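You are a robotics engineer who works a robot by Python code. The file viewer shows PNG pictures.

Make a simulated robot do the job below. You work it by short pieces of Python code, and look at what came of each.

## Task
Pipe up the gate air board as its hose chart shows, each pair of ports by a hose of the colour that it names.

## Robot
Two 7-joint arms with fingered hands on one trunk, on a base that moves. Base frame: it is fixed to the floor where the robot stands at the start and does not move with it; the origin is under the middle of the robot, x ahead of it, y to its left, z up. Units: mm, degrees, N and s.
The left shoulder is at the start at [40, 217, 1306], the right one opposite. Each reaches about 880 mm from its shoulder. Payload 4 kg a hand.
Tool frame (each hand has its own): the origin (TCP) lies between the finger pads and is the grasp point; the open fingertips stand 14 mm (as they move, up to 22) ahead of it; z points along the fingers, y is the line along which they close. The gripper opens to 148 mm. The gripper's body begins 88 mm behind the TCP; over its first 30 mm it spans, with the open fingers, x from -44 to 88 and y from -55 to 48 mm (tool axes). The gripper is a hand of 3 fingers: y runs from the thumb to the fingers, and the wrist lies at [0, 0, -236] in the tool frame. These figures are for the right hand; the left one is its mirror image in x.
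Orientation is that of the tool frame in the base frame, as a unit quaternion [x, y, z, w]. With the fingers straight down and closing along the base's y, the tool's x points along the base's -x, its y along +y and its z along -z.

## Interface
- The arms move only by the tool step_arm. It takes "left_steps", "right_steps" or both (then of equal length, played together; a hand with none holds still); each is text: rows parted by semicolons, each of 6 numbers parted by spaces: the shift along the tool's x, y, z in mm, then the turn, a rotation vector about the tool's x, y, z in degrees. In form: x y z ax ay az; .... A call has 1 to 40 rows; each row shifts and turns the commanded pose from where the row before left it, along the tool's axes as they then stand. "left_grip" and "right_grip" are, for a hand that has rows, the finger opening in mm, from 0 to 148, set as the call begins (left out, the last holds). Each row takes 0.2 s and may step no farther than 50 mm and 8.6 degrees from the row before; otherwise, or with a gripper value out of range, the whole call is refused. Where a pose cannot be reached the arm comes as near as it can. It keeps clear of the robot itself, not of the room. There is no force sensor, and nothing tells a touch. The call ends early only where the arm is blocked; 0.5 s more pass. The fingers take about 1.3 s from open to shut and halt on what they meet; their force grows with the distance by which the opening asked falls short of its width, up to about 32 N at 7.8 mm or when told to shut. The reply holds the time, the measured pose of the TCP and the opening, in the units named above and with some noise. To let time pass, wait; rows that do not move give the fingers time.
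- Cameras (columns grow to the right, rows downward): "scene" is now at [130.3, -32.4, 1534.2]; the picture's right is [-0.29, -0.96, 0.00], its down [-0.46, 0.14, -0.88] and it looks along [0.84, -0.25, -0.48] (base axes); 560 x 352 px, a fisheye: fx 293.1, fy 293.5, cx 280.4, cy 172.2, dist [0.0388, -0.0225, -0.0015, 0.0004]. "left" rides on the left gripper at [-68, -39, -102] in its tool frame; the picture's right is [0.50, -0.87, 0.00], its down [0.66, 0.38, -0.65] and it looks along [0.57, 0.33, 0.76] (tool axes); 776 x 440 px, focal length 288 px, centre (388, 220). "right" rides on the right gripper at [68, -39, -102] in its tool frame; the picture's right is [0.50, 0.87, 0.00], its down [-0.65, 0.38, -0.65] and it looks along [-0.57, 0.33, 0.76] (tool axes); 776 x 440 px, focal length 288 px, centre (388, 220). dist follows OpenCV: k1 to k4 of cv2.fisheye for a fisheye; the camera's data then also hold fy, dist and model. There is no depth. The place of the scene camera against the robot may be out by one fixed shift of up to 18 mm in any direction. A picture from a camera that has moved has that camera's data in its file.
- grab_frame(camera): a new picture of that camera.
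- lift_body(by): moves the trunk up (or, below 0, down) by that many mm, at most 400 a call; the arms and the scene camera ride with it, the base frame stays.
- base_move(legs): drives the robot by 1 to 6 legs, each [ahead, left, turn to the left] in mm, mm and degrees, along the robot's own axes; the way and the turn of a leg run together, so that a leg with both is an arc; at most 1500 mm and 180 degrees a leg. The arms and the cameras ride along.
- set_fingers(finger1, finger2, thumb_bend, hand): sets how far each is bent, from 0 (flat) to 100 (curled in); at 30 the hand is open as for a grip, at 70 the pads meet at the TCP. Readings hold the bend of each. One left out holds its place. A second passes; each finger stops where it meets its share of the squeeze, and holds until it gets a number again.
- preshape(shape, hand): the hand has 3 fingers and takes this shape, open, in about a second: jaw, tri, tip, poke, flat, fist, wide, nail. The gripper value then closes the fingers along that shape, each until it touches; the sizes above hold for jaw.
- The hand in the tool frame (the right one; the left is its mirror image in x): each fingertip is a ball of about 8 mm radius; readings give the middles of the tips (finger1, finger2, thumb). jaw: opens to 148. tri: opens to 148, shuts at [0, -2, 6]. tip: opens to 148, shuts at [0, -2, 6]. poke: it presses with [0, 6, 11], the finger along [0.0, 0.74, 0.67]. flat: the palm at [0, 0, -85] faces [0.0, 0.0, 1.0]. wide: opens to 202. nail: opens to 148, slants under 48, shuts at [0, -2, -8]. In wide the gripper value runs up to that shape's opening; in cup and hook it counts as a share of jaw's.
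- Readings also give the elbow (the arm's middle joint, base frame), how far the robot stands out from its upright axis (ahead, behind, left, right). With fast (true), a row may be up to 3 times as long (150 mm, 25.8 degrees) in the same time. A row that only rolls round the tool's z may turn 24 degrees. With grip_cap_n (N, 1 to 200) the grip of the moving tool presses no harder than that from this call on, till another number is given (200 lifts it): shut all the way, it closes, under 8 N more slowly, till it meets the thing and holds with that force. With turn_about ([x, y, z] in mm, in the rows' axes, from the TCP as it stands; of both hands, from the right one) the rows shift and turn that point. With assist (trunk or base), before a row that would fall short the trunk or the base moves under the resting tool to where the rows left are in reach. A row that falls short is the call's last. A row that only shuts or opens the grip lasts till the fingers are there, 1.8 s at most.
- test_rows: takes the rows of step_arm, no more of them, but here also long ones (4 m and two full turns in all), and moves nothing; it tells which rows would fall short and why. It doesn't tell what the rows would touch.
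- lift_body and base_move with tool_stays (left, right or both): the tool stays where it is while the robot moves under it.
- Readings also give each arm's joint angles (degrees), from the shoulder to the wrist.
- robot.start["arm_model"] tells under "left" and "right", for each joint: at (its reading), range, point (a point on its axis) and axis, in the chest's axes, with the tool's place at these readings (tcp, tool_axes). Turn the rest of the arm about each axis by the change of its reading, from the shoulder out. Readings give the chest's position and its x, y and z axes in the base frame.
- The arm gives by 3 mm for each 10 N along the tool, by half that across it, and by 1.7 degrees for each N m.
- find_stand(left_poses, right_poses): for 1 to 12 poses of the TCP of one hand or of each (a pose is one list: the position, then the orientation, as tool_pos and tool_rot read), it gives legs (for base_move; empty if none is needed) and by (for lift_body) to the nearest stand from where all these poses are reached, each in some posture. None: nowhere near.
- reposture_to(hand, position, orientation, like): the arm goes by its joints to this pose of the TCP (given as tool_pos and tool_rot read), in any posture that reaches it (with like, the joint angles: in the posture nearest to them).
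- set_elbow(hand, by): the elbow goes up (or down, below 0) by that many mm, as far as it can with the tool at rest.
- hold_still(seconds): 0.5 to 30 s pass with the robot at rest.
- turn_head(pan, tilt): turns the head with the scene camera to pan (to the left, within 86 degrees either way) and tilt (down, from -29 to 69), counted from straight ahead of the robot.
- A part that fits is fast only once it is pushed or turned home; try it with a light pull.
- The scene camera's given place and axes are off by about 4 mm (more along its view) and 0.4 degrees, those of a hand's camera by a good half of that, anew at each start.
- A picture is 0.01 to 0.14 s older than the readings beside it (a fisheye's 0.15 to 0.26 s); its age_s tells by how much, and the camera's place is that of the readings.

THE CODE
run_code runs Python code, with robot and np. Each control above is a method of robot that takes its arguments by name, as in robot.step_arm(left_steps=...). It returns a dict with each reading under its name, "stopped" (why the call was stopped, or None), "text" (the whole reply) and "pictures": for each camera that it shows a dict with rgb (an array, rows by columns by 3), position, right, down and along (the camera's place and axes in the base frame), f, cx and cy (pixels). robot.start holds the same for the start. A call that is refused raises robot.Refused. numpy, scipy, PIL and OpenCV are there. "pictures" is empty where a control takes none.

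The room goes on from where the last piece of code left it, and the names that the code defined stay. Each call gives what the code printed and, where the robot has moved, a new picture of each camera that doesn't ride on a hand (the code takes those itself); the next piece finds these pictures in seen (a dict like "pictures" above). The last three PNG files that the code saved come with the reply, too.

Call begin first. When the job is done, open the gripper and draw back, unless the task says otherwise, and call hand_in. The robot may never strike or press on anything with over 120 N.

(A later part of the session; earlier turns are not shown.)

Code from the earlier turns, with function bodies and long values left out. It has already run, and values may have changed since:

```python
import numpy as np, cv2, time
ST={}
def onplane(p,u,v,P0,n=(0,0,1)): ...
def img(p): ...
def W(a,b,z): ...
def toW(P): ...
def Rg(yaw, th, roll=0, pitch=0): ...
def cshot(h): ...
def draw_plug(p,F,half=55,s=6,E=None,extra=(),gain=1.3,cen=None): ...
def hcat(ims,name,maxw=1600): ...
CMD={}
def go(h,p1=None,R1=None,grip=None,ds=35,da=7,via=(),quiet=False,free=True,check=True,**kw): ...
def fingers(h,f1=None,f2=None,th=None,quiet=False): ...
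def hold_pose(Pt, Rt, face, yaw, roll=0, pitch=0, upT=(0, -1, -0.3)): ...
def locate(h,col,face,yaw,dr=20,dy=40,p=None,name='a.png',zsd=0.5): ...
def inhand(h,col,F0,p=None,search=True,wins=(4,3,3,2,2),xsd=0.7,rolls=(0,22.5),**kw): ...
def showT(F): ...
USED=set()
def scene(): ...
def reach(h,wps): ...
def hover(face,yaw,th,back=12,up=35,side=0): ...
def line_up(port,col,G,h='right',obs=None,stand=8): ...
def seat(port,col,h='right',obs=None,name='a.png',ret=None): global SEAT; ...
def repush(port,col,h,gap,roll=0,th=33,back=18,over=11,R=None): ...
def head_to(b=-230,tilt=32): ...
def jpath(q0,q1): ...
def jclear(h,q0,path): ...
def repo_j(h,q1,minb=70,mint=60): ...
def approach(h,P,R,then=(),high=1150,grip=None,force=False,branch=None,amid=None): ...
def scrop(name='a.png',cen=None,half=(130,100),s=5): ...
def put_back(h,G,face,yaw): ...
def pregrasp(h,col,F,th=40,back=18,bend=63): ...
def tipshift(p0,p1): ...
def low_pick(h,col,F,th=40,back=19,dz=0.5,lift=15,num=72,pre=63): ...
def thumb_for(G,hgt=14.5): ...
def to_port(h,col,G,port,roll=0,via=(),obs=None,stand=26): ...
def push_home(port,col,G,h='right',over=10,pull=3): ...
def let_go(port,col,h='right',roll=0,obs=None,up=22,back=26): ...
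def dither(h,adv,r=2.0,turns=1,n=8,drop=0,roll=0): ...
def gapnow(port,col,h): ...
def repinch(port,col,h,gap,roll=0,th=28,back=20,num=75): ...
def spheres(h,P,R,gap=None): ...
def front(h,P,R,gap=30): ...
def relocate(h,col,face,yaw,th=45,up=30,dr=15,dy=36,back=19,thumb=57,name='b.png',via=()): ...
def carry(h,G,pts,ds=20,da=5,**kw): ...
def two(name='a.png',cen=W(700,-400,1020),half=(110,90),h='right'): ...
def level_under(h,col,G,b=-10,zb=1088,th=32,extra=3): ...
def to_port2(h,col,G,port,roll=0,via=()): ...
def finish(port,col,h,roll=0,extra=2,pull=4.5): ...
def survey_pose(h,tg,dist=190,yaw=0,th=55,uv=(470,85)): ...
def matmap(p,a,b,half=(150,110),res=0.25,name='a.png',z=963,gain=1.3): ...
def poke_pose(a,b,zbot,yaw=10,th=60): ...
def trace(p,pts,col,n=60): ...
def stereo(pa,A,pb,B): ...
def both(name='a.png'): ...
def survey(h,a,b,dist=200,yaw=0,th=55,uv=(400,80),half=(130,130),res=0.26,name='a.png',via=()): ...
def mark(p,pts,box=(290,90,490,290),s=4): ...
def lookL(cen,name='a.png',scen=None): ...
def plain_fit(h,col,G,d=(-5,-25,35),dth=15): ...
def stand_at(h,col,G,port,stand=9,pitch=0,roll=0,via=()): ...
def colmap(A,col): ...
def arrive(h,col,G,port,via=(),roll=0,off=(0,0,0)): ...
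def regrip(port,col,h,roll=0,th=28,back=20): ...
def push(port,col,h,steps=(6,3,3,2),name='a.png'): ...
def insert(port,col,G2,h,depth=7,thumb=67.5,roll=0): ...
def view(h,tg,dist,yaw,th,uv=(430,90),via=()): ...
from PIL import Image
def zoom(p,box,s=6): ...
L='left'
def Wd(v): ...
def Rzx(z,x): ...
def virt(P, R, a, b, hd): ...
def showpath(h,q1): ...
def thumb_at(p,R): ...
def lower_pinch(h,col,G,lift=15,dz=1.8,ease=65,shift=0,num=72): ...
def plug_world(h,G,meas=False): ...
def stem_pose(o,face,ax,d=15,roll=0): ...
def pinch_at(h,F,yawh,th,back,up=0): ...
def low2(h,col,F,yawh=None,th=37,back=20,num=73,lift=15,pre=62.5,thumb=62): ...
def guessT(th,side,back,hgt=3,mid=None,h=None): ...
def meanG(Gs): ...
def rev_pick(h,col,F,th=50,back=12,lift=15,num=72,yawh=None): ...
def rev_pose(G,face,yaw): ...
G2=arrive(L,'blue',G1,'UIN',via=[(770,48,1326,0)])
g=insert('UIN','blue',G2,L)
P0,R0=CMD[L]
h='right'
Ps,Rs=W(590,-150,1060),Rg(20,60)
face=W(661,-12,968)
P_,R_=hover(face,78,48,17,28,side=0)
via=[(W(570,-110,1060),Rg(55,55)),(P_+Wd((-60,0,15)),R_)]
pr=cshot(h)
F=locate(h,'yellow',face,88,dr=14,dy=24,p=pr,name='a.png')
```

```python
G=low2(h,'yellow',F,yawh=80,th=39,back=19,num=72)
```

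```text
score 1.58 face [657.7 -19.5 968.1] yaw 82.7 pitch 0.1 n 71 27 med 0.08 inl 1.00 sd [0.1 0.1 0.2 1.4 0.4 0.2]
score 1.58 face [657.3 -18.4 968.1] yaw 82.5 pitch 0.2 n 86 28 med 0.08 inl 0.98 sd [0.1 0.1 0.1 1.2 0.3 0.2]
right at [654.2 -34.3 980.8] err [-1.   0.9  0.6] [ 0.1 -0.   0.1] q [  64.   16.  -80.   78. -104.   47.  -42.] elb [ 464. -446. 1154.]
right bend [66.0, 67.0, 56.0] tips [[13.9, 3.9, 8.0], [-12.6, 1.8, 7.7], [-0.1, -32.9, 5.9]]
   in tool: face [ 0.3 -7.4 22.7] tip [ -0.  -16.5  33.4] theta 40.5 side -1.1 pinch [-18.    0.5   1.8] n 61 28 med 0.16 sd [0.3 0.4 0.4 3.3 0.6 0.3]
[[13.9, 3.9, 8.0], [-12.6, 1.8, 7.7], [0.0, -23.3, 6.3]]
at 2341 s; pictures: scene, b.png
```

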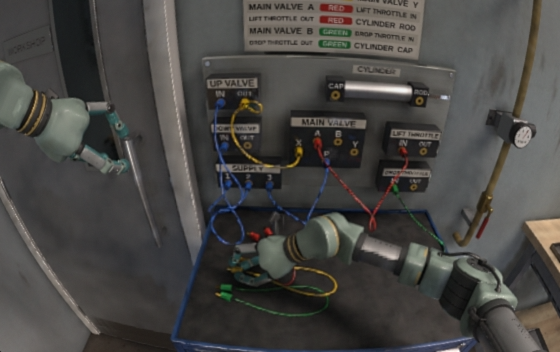

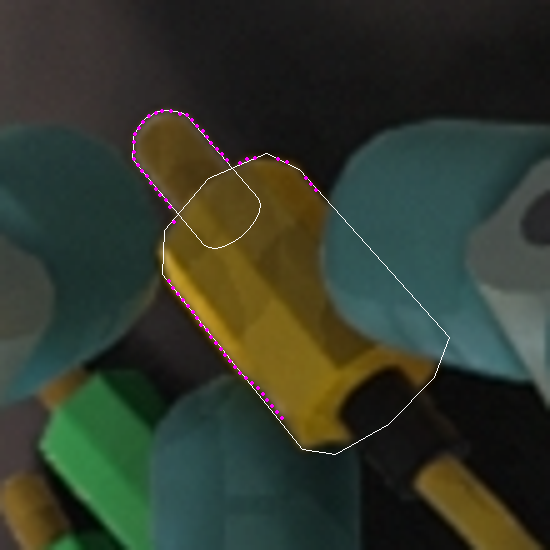

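```python
fingers(h,th=64,quiet=True)
carry(h,G,[(580,-25,1005,80),(520,-20,1080,80),(500,0,1200,80)],ds=14,da=4)
go(L,W(600,150,1200),Rg(-20,60),ds=30) if False else None
scene(); scrop('c.png')
pr=cshot(h); img(pr).resize((1164,660),Image.BICUBIC).save('r.png')
```

```text
right at [ 493.9  -21.7 1208.1] err [-1.5 -0.1 -1. ] [-0.1  0.1 -0.1] q [  86.   18.  -73.  122. -127.   72.    8.] elb [ 487. -464. 1289.]
at 2348 s; pictures: scene, c.png, r.png
```

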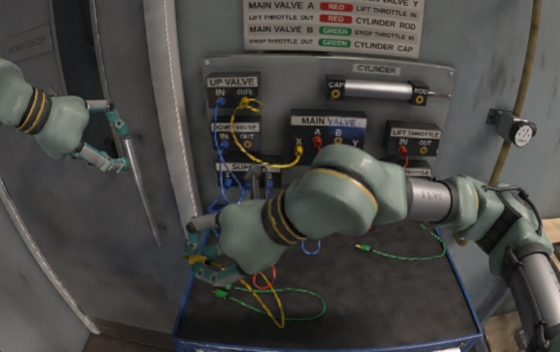

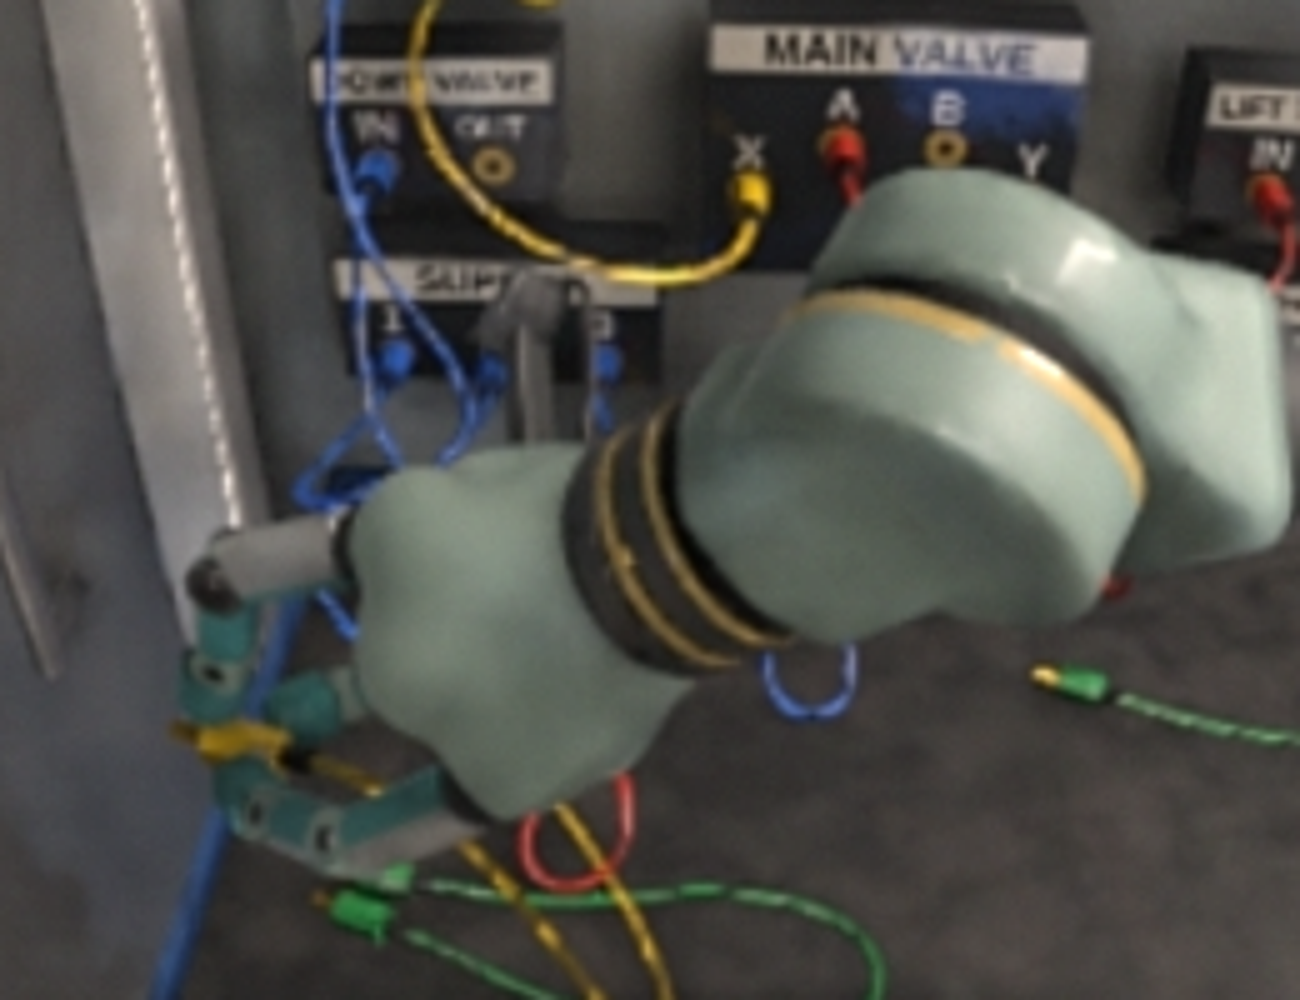

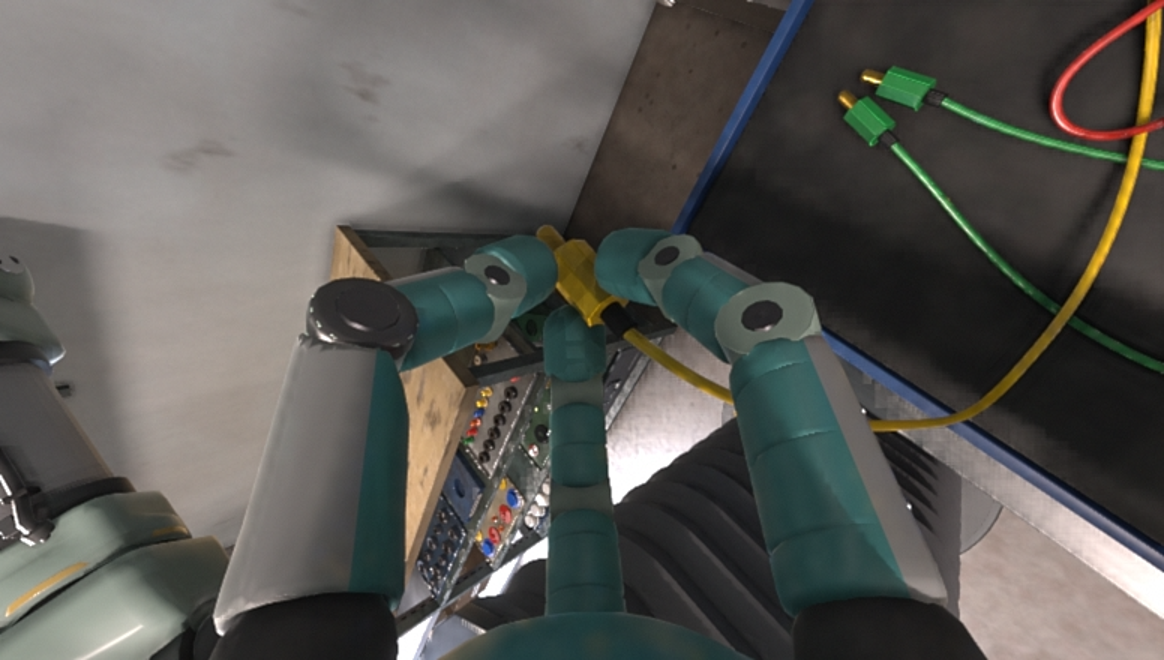

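```python
Pv,Rv=W(640,130,1170),Rg(0,62)
print(reach(L,[(Pv,Rv)])[:80])
go(L,Pv,Rv,ds=30)
pl=cshot(L); img(pl).resize((1552,880),Image.BICUBIC).save('l.png')
matmap(pl,690,-60,half=(170,150),res=0.3,name='a.png')
```

```text
every row is in reach
left fingertips at the last pose, as now bent (base frame)
left at [ 640.6  129.2 1170.5] err [ 0.6 -0.8  0.5] [-0.  0. -0.] q [ 111.   56. -104.  114. -128.   88.   35.] elb [ 344.  343. 1383.]
at 2351 s; pictures: scene, l.png, a.png
```

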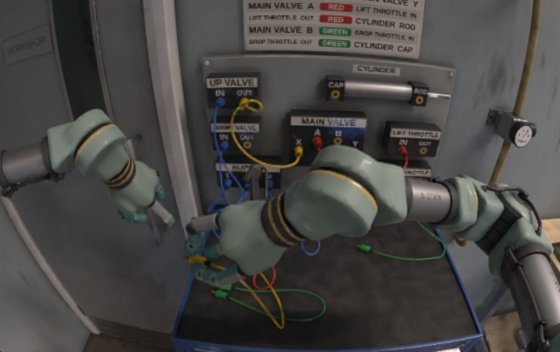

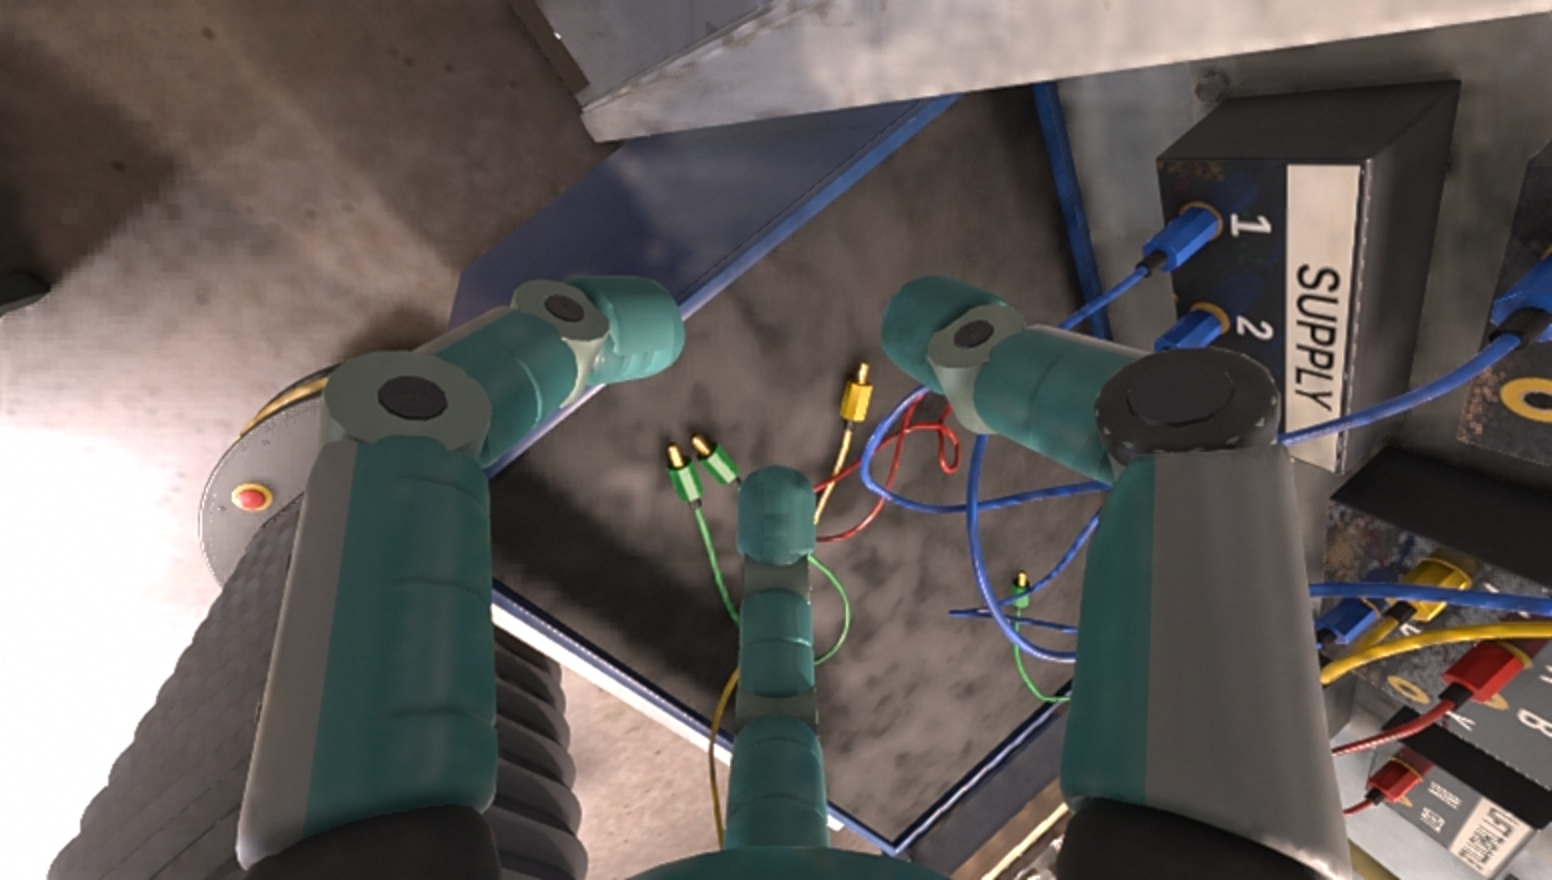

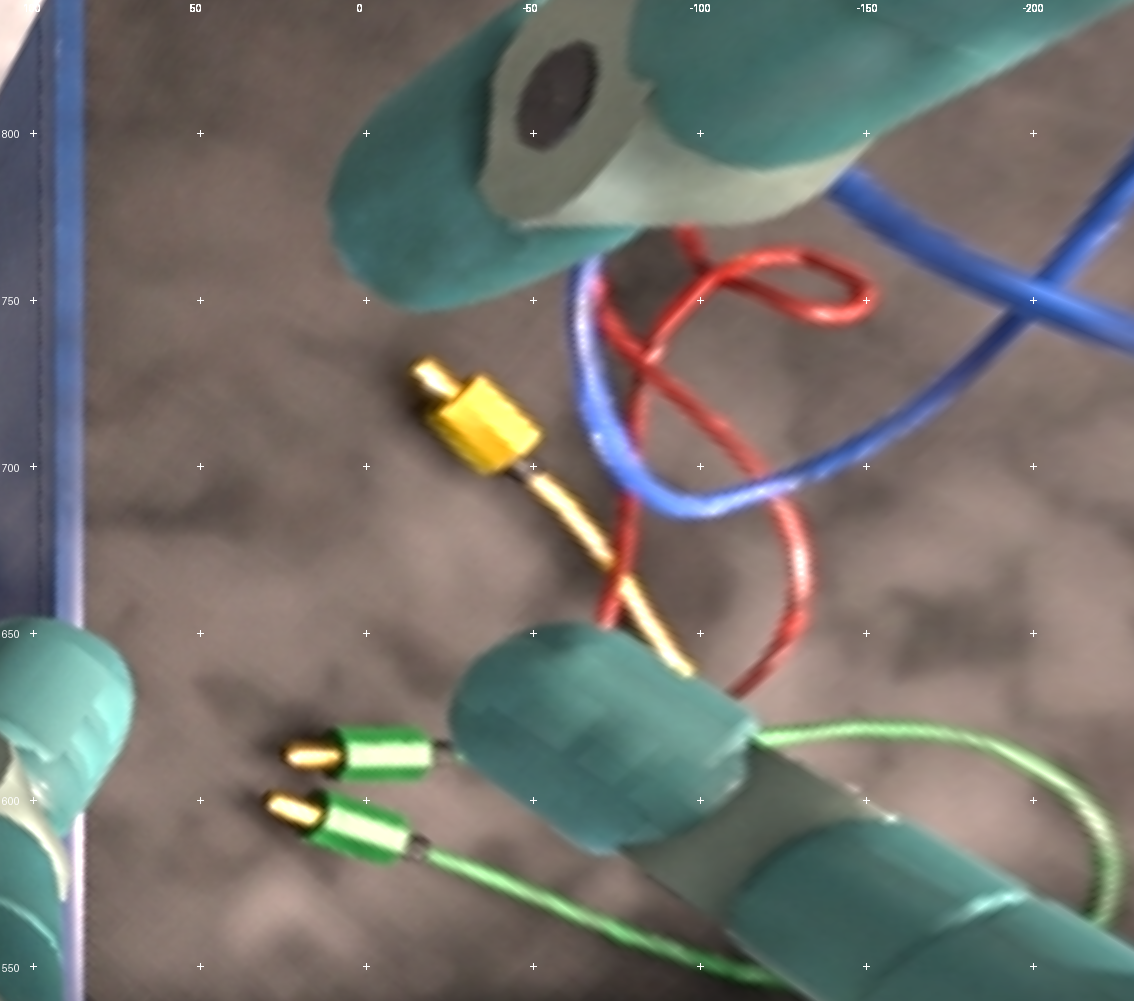

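```python
go(L,W(640,280,1220),Rg(-5,55),ds=30)
carry(h,G,[(520,110,1270,85)],ds=14,da=4)
pl=cshot(L); img(pl).resize((1552,880),Image.BICUBIC).save('l.png')
matmap(pl,690,-60,half=(170,150),res=0.4,name='a.png')
```

```text
left at [ 640.5  278.3 1220.1] err [ 0.5 -1.7  0.1] [-0.1 -0.2  0.1] q [ 117.   74. -103.  104. -118.   82.    3.] elb [ 249.  397. 1358.]
right at [ 515.7   88.5 1279.4] err [-1.6  0.5  0.3] [-0.1 -0.3 -0.3] q [  94.    2.  -71.   98. -117.   71.   -4.] elb [ 497. -359. 1346.]
at 2355 s; pictures: scene, l.png, a.png
```

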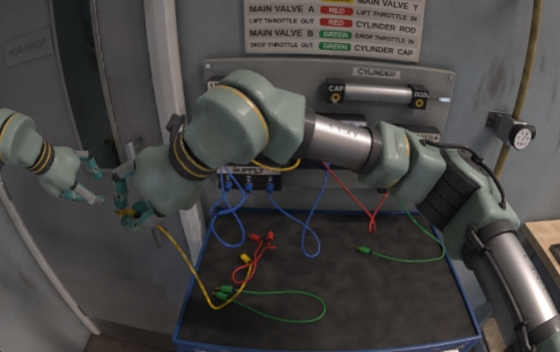

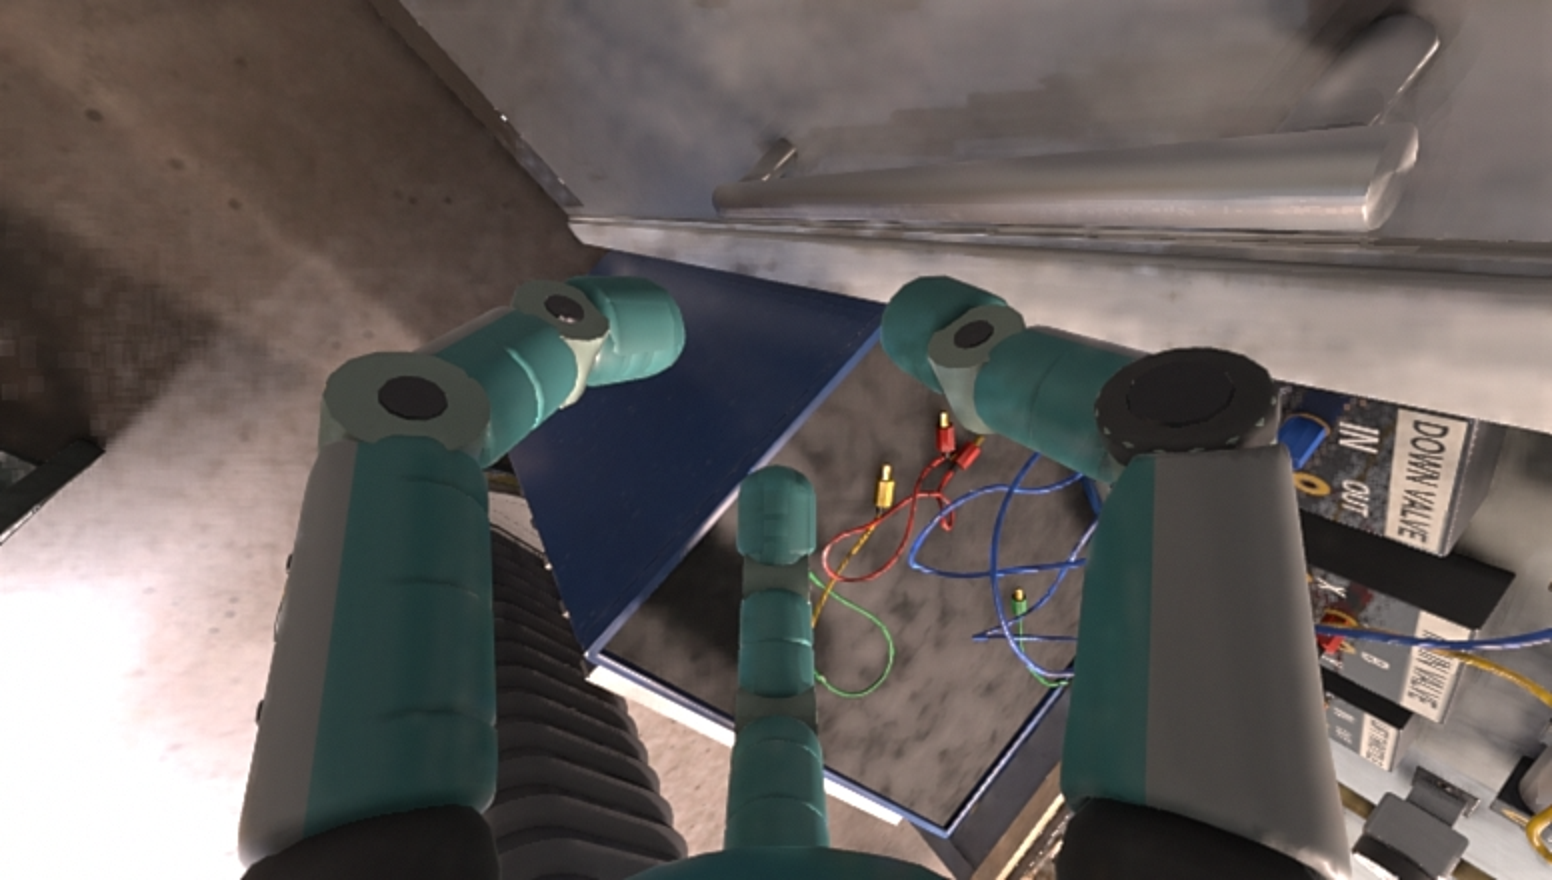

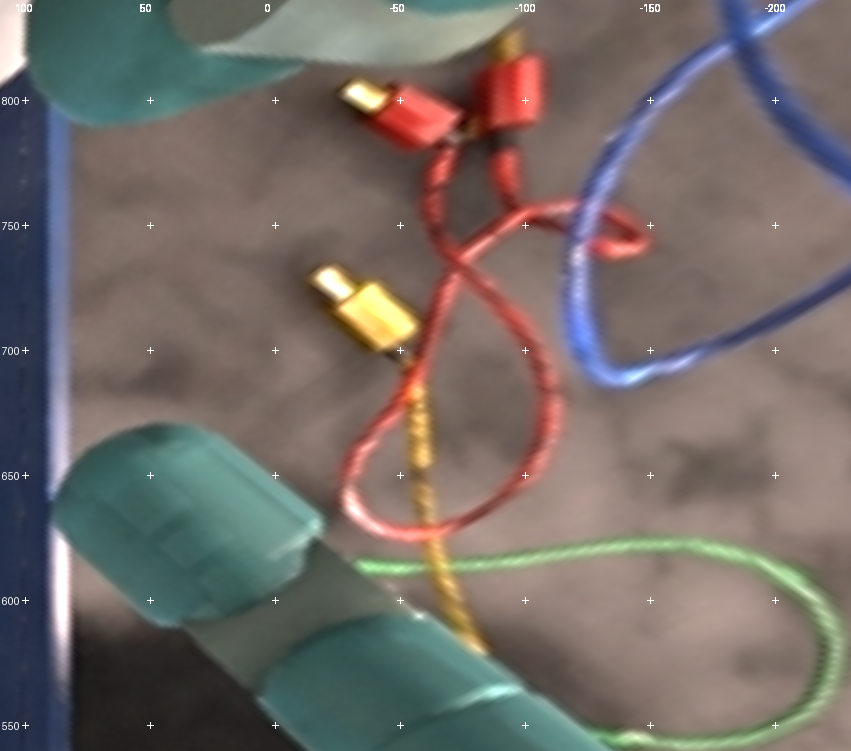

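```python
ims=[]
for pt in [(580,80,1390,85),(590,60,1470,85)]:
    carry(h,G,[pt],ds=14,da=4)
    pl=cshot(L); ims.append(zoom(pl,(370,170,570,370),4))
hcat(ims,'l.png')
```

```text
right at [ 574.1   57.5 1398.6] err [-3.2 -0.5 -0.5] [-0.1 -0.4 -0.3] q [ 106.    1.  -65.   76. -101.   81.  -26.] elb [ 484. -359. 1417.]
right at [ 586.9   38.9 1477.2] err [-0.4  0.8 -1.9] [-0.2 -0.2  0.2] q [115.  -0. -64.  61. -94.  90. -38.] elb [ 456. -347. 1475.]
at 2364 s; pictures: scene, l.png
```

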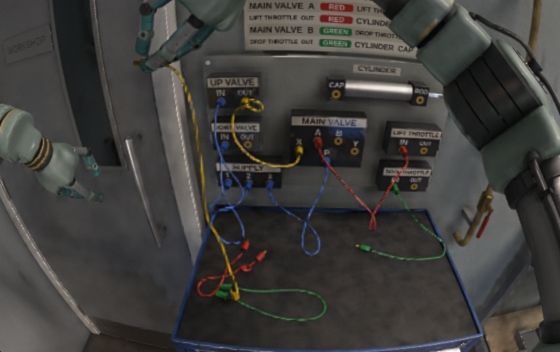

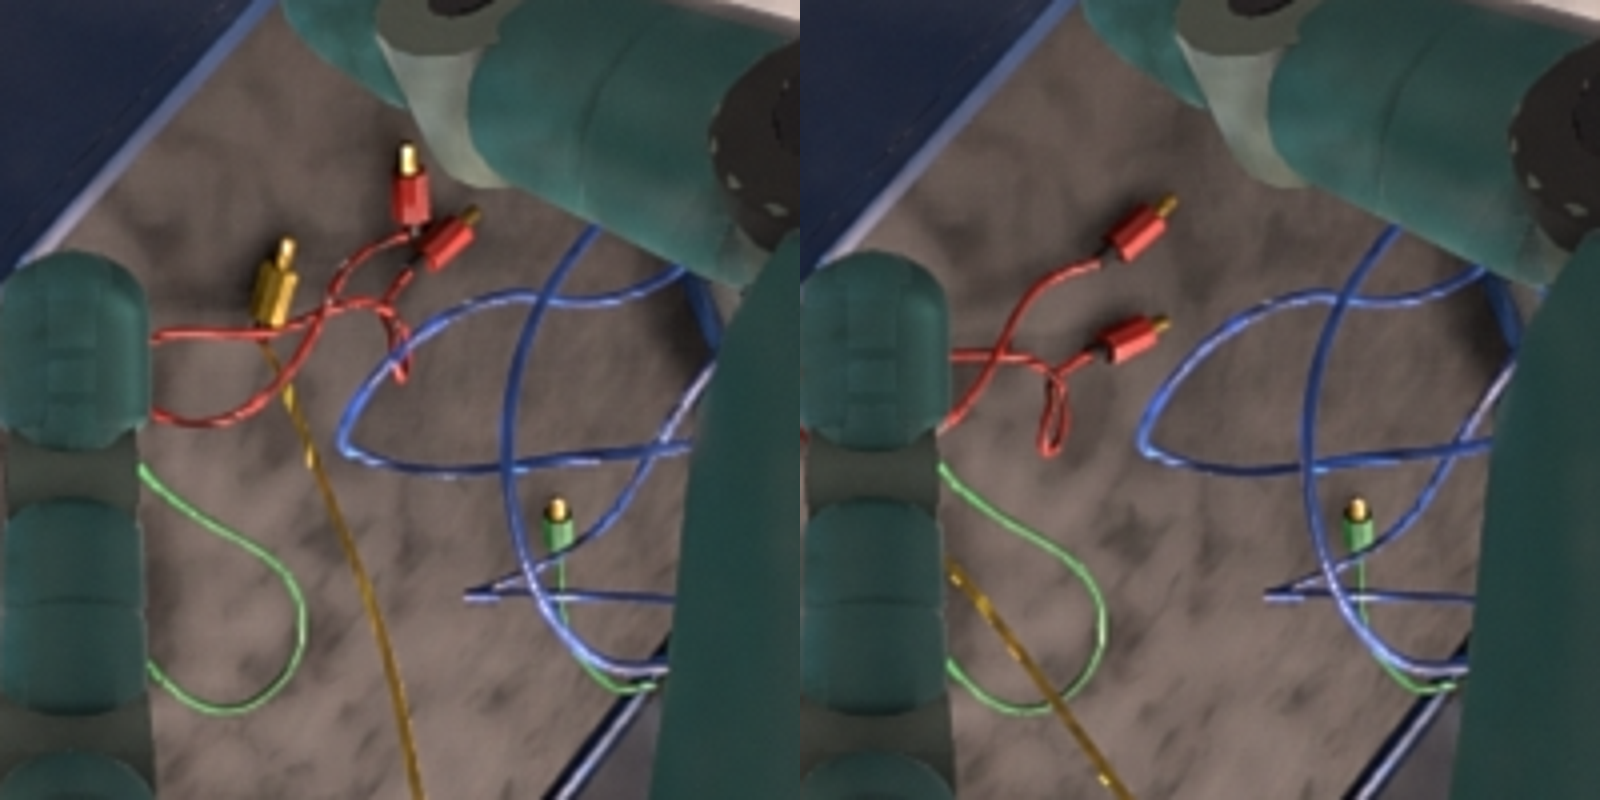

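```python
ps=robot.grab_frame(camera='scene')['pictures']['scene']
zoom(ps,(170,220,330,330),9).save('c.png')
go(L,W(600,200,1130),Rg(-35,50),ds=30)
pl=cshot(L); img(pl).resize((1552,880),Image.BICUBIC).save('l.png')
```

```text
left at [ 598.6  199.6 1130.4] err [-1.4 -0.4  0.4] [-0.2  0.1  0. ] q [ 102.   80. -103.  114. -102.   57.  -18.] elb [ 219.  411. 1319.]
at 2372 s; pictures: scene, c.png, l.png
```

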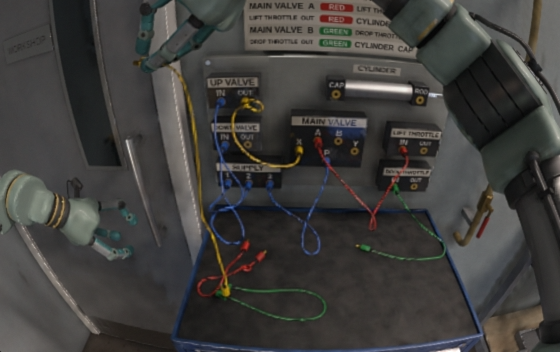

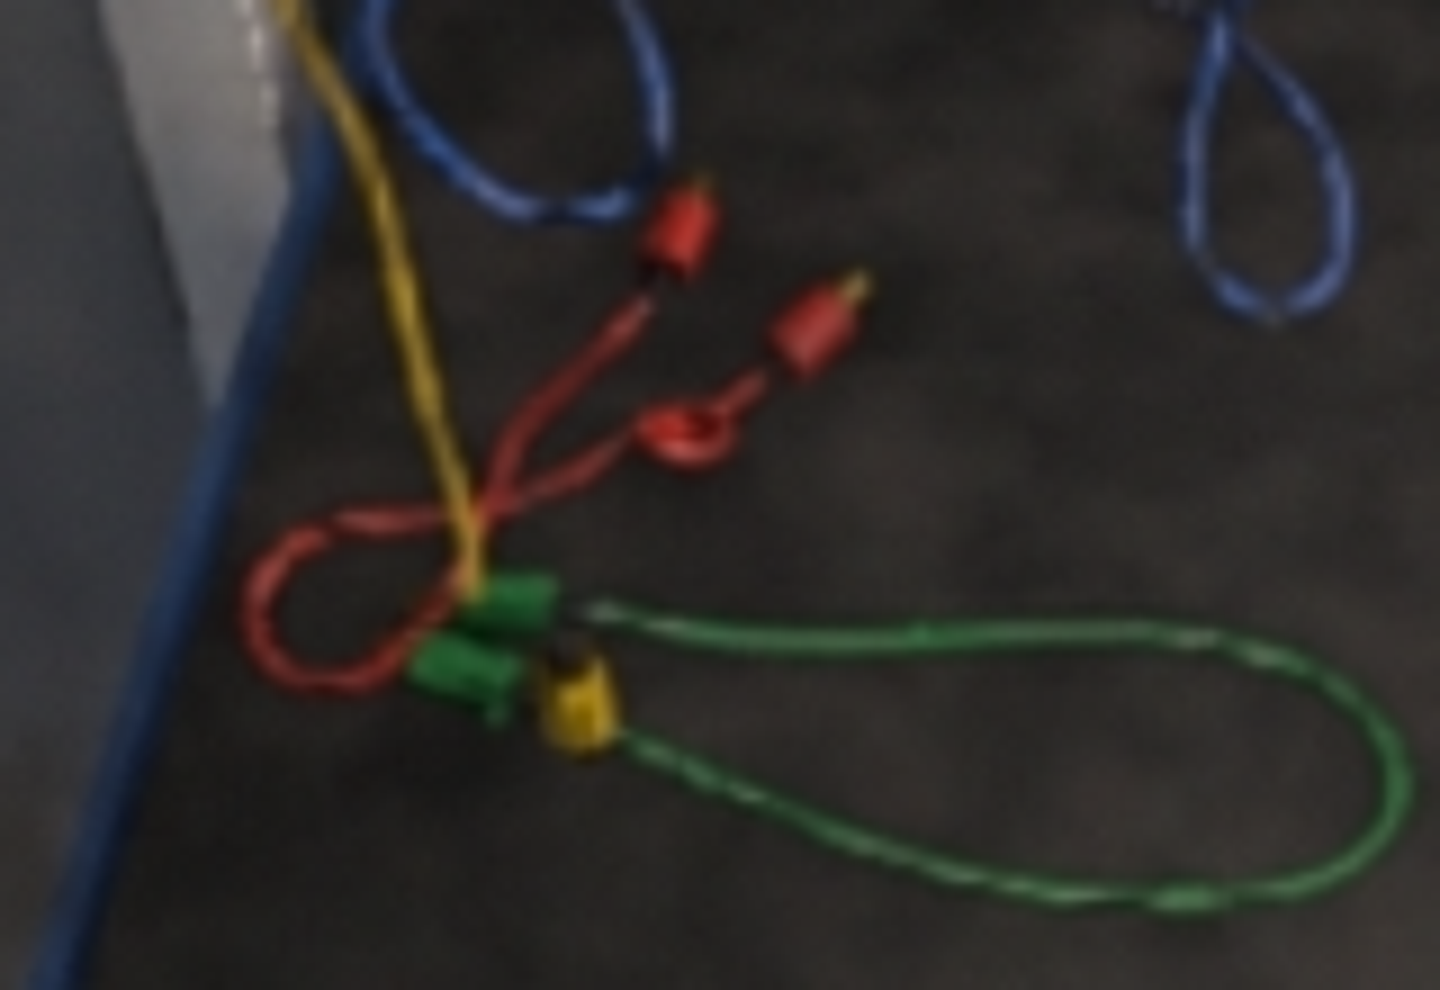

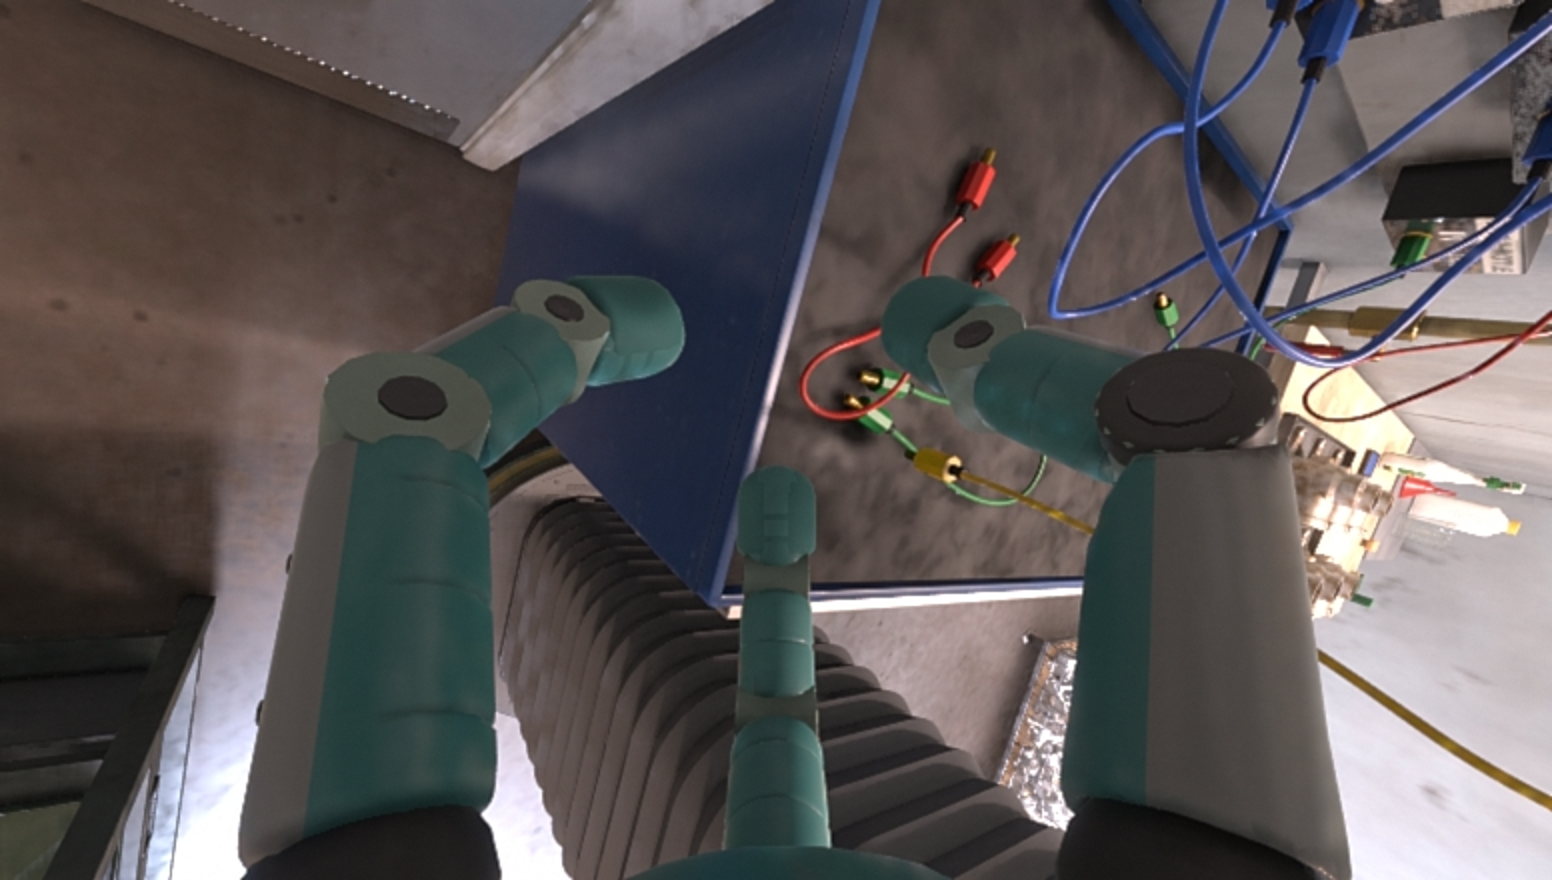

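```python
go(L,W(560,230,1250),Rg(-25,45),ds=30)
pts=[(590,40,1505,85),(600,-150,1510,60),(610,-310,1510,35)]
pts2=[(610,-310,1455,35),(620,-250,1390,25),(650,-160,1290,10),(700,-120,1230,0),(790,-60,1217,0)]
print(reach(h,[hold_pose(G['Pt'],G['Rt'],W(*p[:3]),p[3],0) for p in pts+pts2])[:300])
```

```text
left at [ 559.5  230.  1250.1] err [-0.5  0.   0.1] [-0.1 -0.1 -0. ] q [ 113.   88.  -91.  120. -106.   76.  -12.] elb [ 173.  418. 1323.]
every row is in reach
right fingertips at the last pose, as now bent (base frame): [[768.0, 94.0, 1217.0], [764.0, 120.0, 1219.0], [779.0, 110.0, 1236.0]]
at 2375 s; pictures: scene
```

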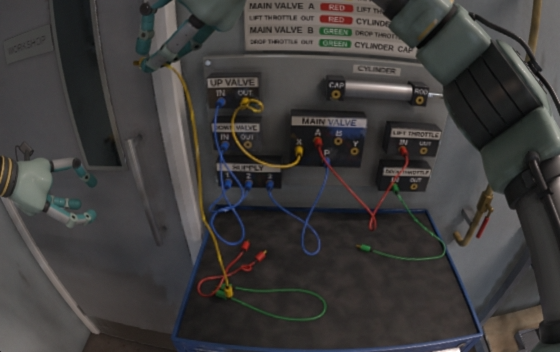

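```python
carry(h,G,pts,ds=14,da=4)
robot.hold_still(seconds=3)
ps=robot.grab_frame(camera='scene')['pictures']['scene']; zoom(ps,(170,180,450,350),5).save('c.png')
p,G1=inhand(h,'yellow',(G['Pt'],G['Rt']),dp=4,dx=0,dth=15,dsd=5); showT(G1); print(ST['right_fingertips'],ST['right_joint angles'])
hcat([img(p),draw_plug(p,G1,55,4,G1['E'][0],gain=1.1)],'a.png')
```

```text
right at [ 589.6 -321.9 1516.4] err [-1.9  0.1 -2.7] [ 0.3 -0.1 -0.1] q [ 128.   44.  -70.   97. -111.  104.   -4.] elb [ 353. -611. 1485.]
   in tool: face [-0.4 -9.  22.7] tip [ -0.9 -19.1  32.4] theta 46.2 side -2.1 pinch [-18.9   1.3   2.2] n 45 18 med 0.22 sd [0.1 0.4 0.4 1.5 0.8 0.3]
[[13.9, 3.9, 8.0], [-12.6, 1.8, 7.7], [0.0, -19.1, 6.3]] [127.6, 44.3, -69.9, 96.6, -110.7, 104.0, -3.5]
at 2385 s; pictures: scene, c.png, a.png
```

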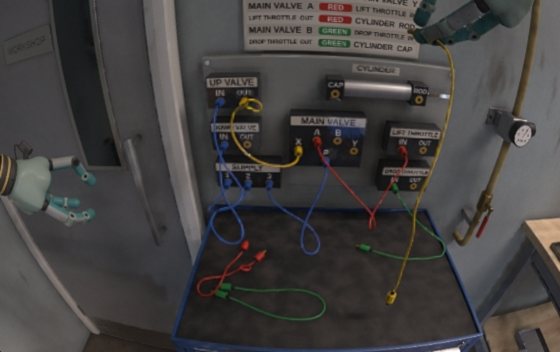

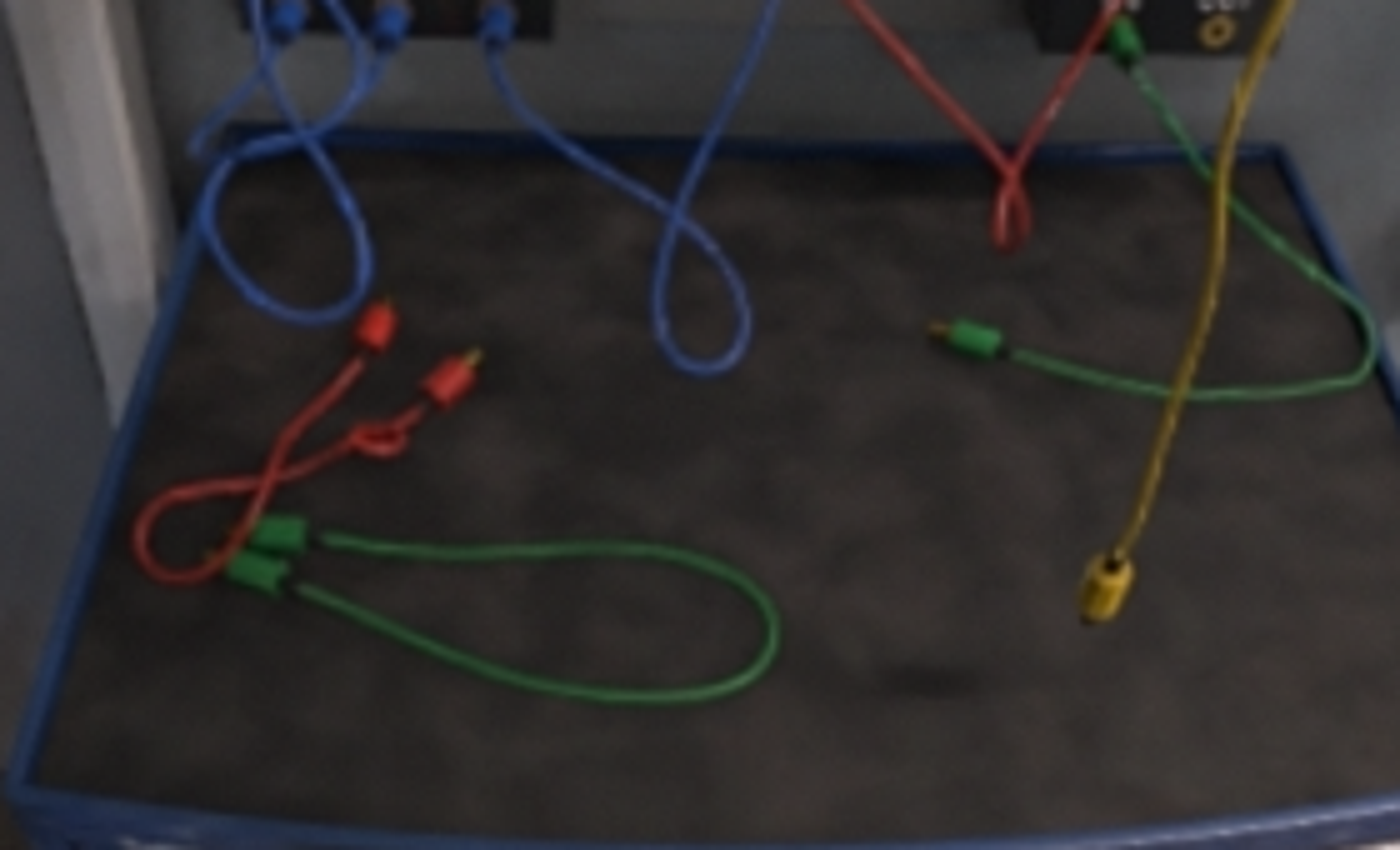

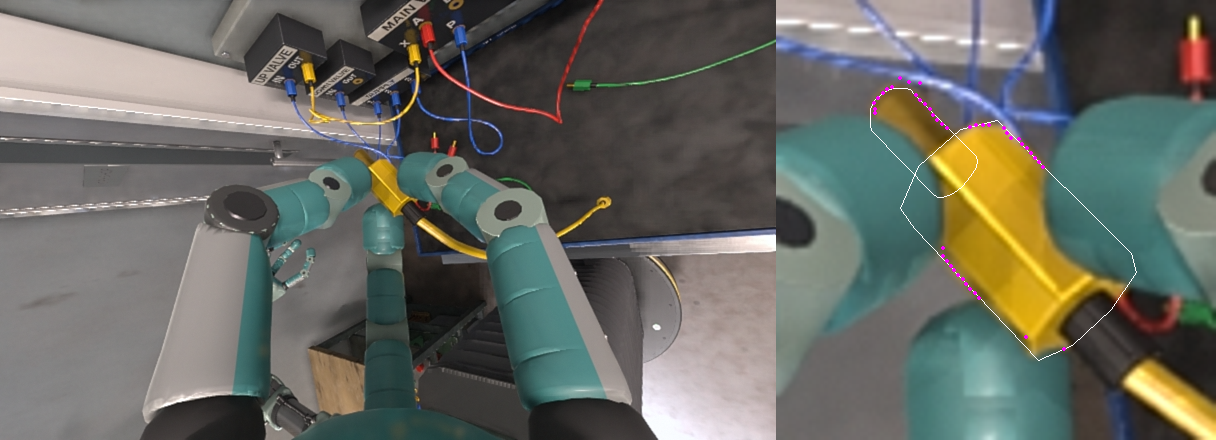

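```python
pr=cshot(h); ps=scene()
D=toW(onplane(pr,604,203,W(0,0,1030))); print('dangling plug about',D)
d=np.array([600,-338])-D[:2]; print(d)
a0,b0=610+d[0],-310+d[1]
G=G1
carry(h,G,[(a0,b0,1510,35)],ds=8,da=4)
robot.hold_still(seconds=1.5)
carry(h,G,[(a0,b0,1465,35),(a0,b0+50,1420,30),(a0-10,b0+100,1340,15)],ds=10,da=4)
ps=robot.grab_frame(camera='scene')['pictures']['scene']; zoom(ps,(170,80,450,350),4).save('c.png')
```

```text
dangling plug about [ 541.8 -349.7 1030. ]
[58.2 11.7]
right at [ 649.8 -310.7 1518.9] err [ 0.2 -0.2 -1.2] [0.2 0.1 0.1] q [ 129.   36.  -76.   80. -112.  106.  -14.] elb [ 373. -564. 1507.]
right at [ 635.4 -202.2 1350.1] err [-1.1  1.2 -0. ] [0.3 0.  0. ] q [ 117.   26.  -83.  110. -136.  105.   40.] elb [ 436. -510. 1464.]
at 2395 s; pictures: scene, c.png
```

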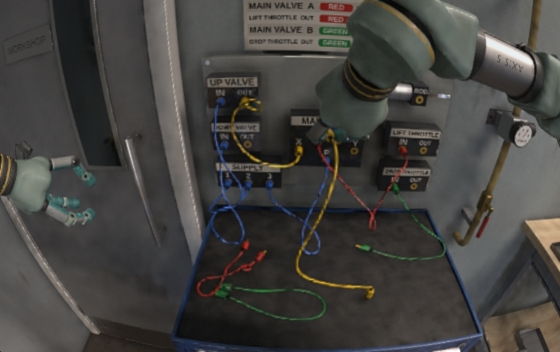

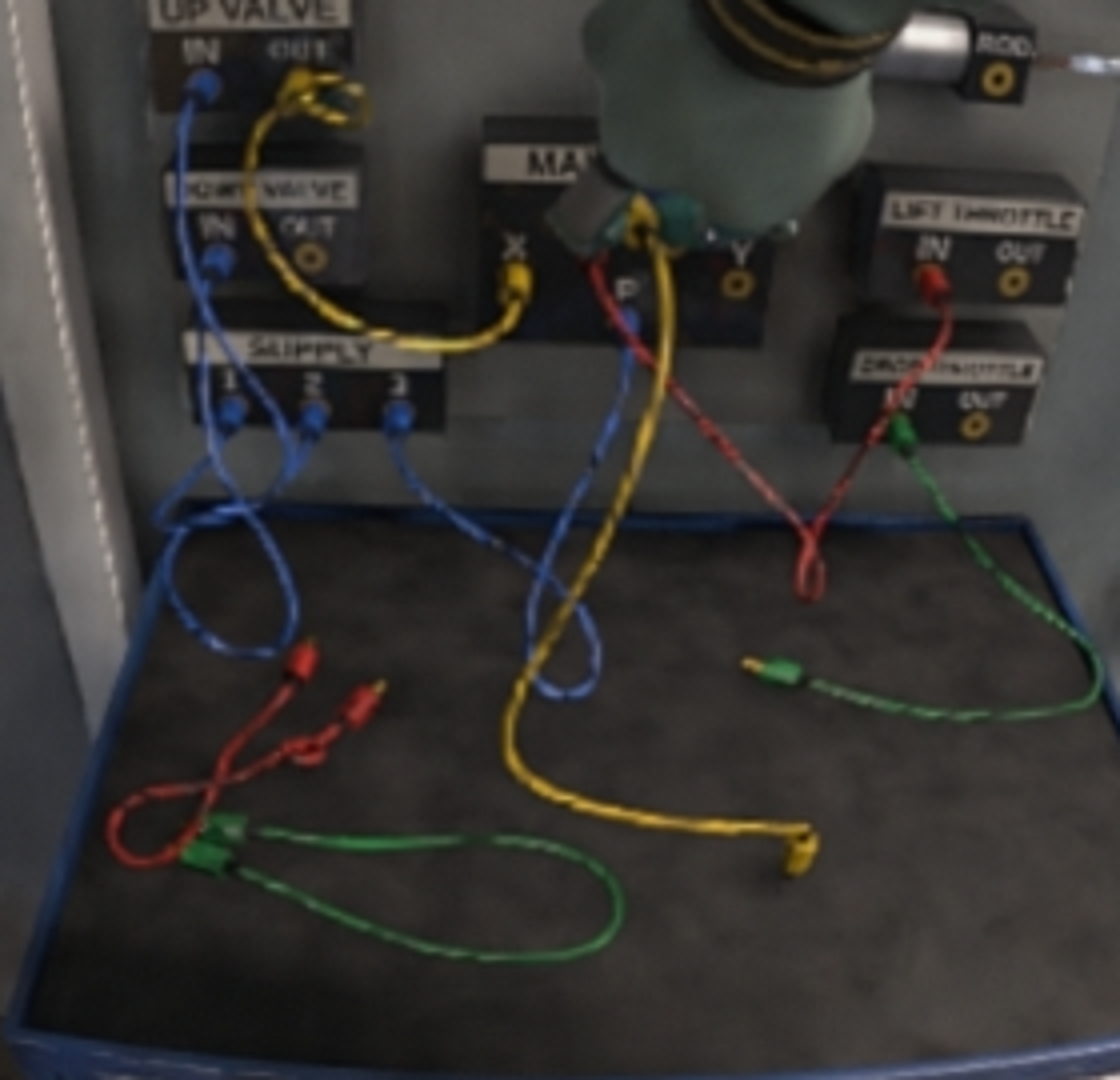

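```python
head_to(-130,30)
pa=cshot(h)
carry(h,G,[(660,-160,1280,8),(690,-120,1235,0)],ds=14,da=4)
pb=cshot(h)
img(pa).resize((1552,880),Image.BICUBIC).save('l.png'); img(pb).resize((1552,880),Image.BICUBIC).save('r.png')
p,G1=inhand(h,'yellow',(G['Pt'],G['Rt']),p=pb,dp=4,dx=0,dth=15,dsd=5); showT(G1)
```

```text
right at [ 666.1 -119.2 1245.7] err [-1.7  0.2  0.6] [ 0.1 -0.3  0.1] q [ 112.    7.  -97.  100. -146.  105.   63.] elb [ 471. -390. 1443.]
   in tool: face [ 0.2 -9.1 23.4] tip [  0.2 -20.1  32. ] theta 52.1 side 0.2 pinch [-19.    1.8   4.6] n 50 20 med 0.16 sd [0.3 0.3 0.5 2.  0.6 0.6]
at 2401 s; pictures: scene, l.png, r.png
```

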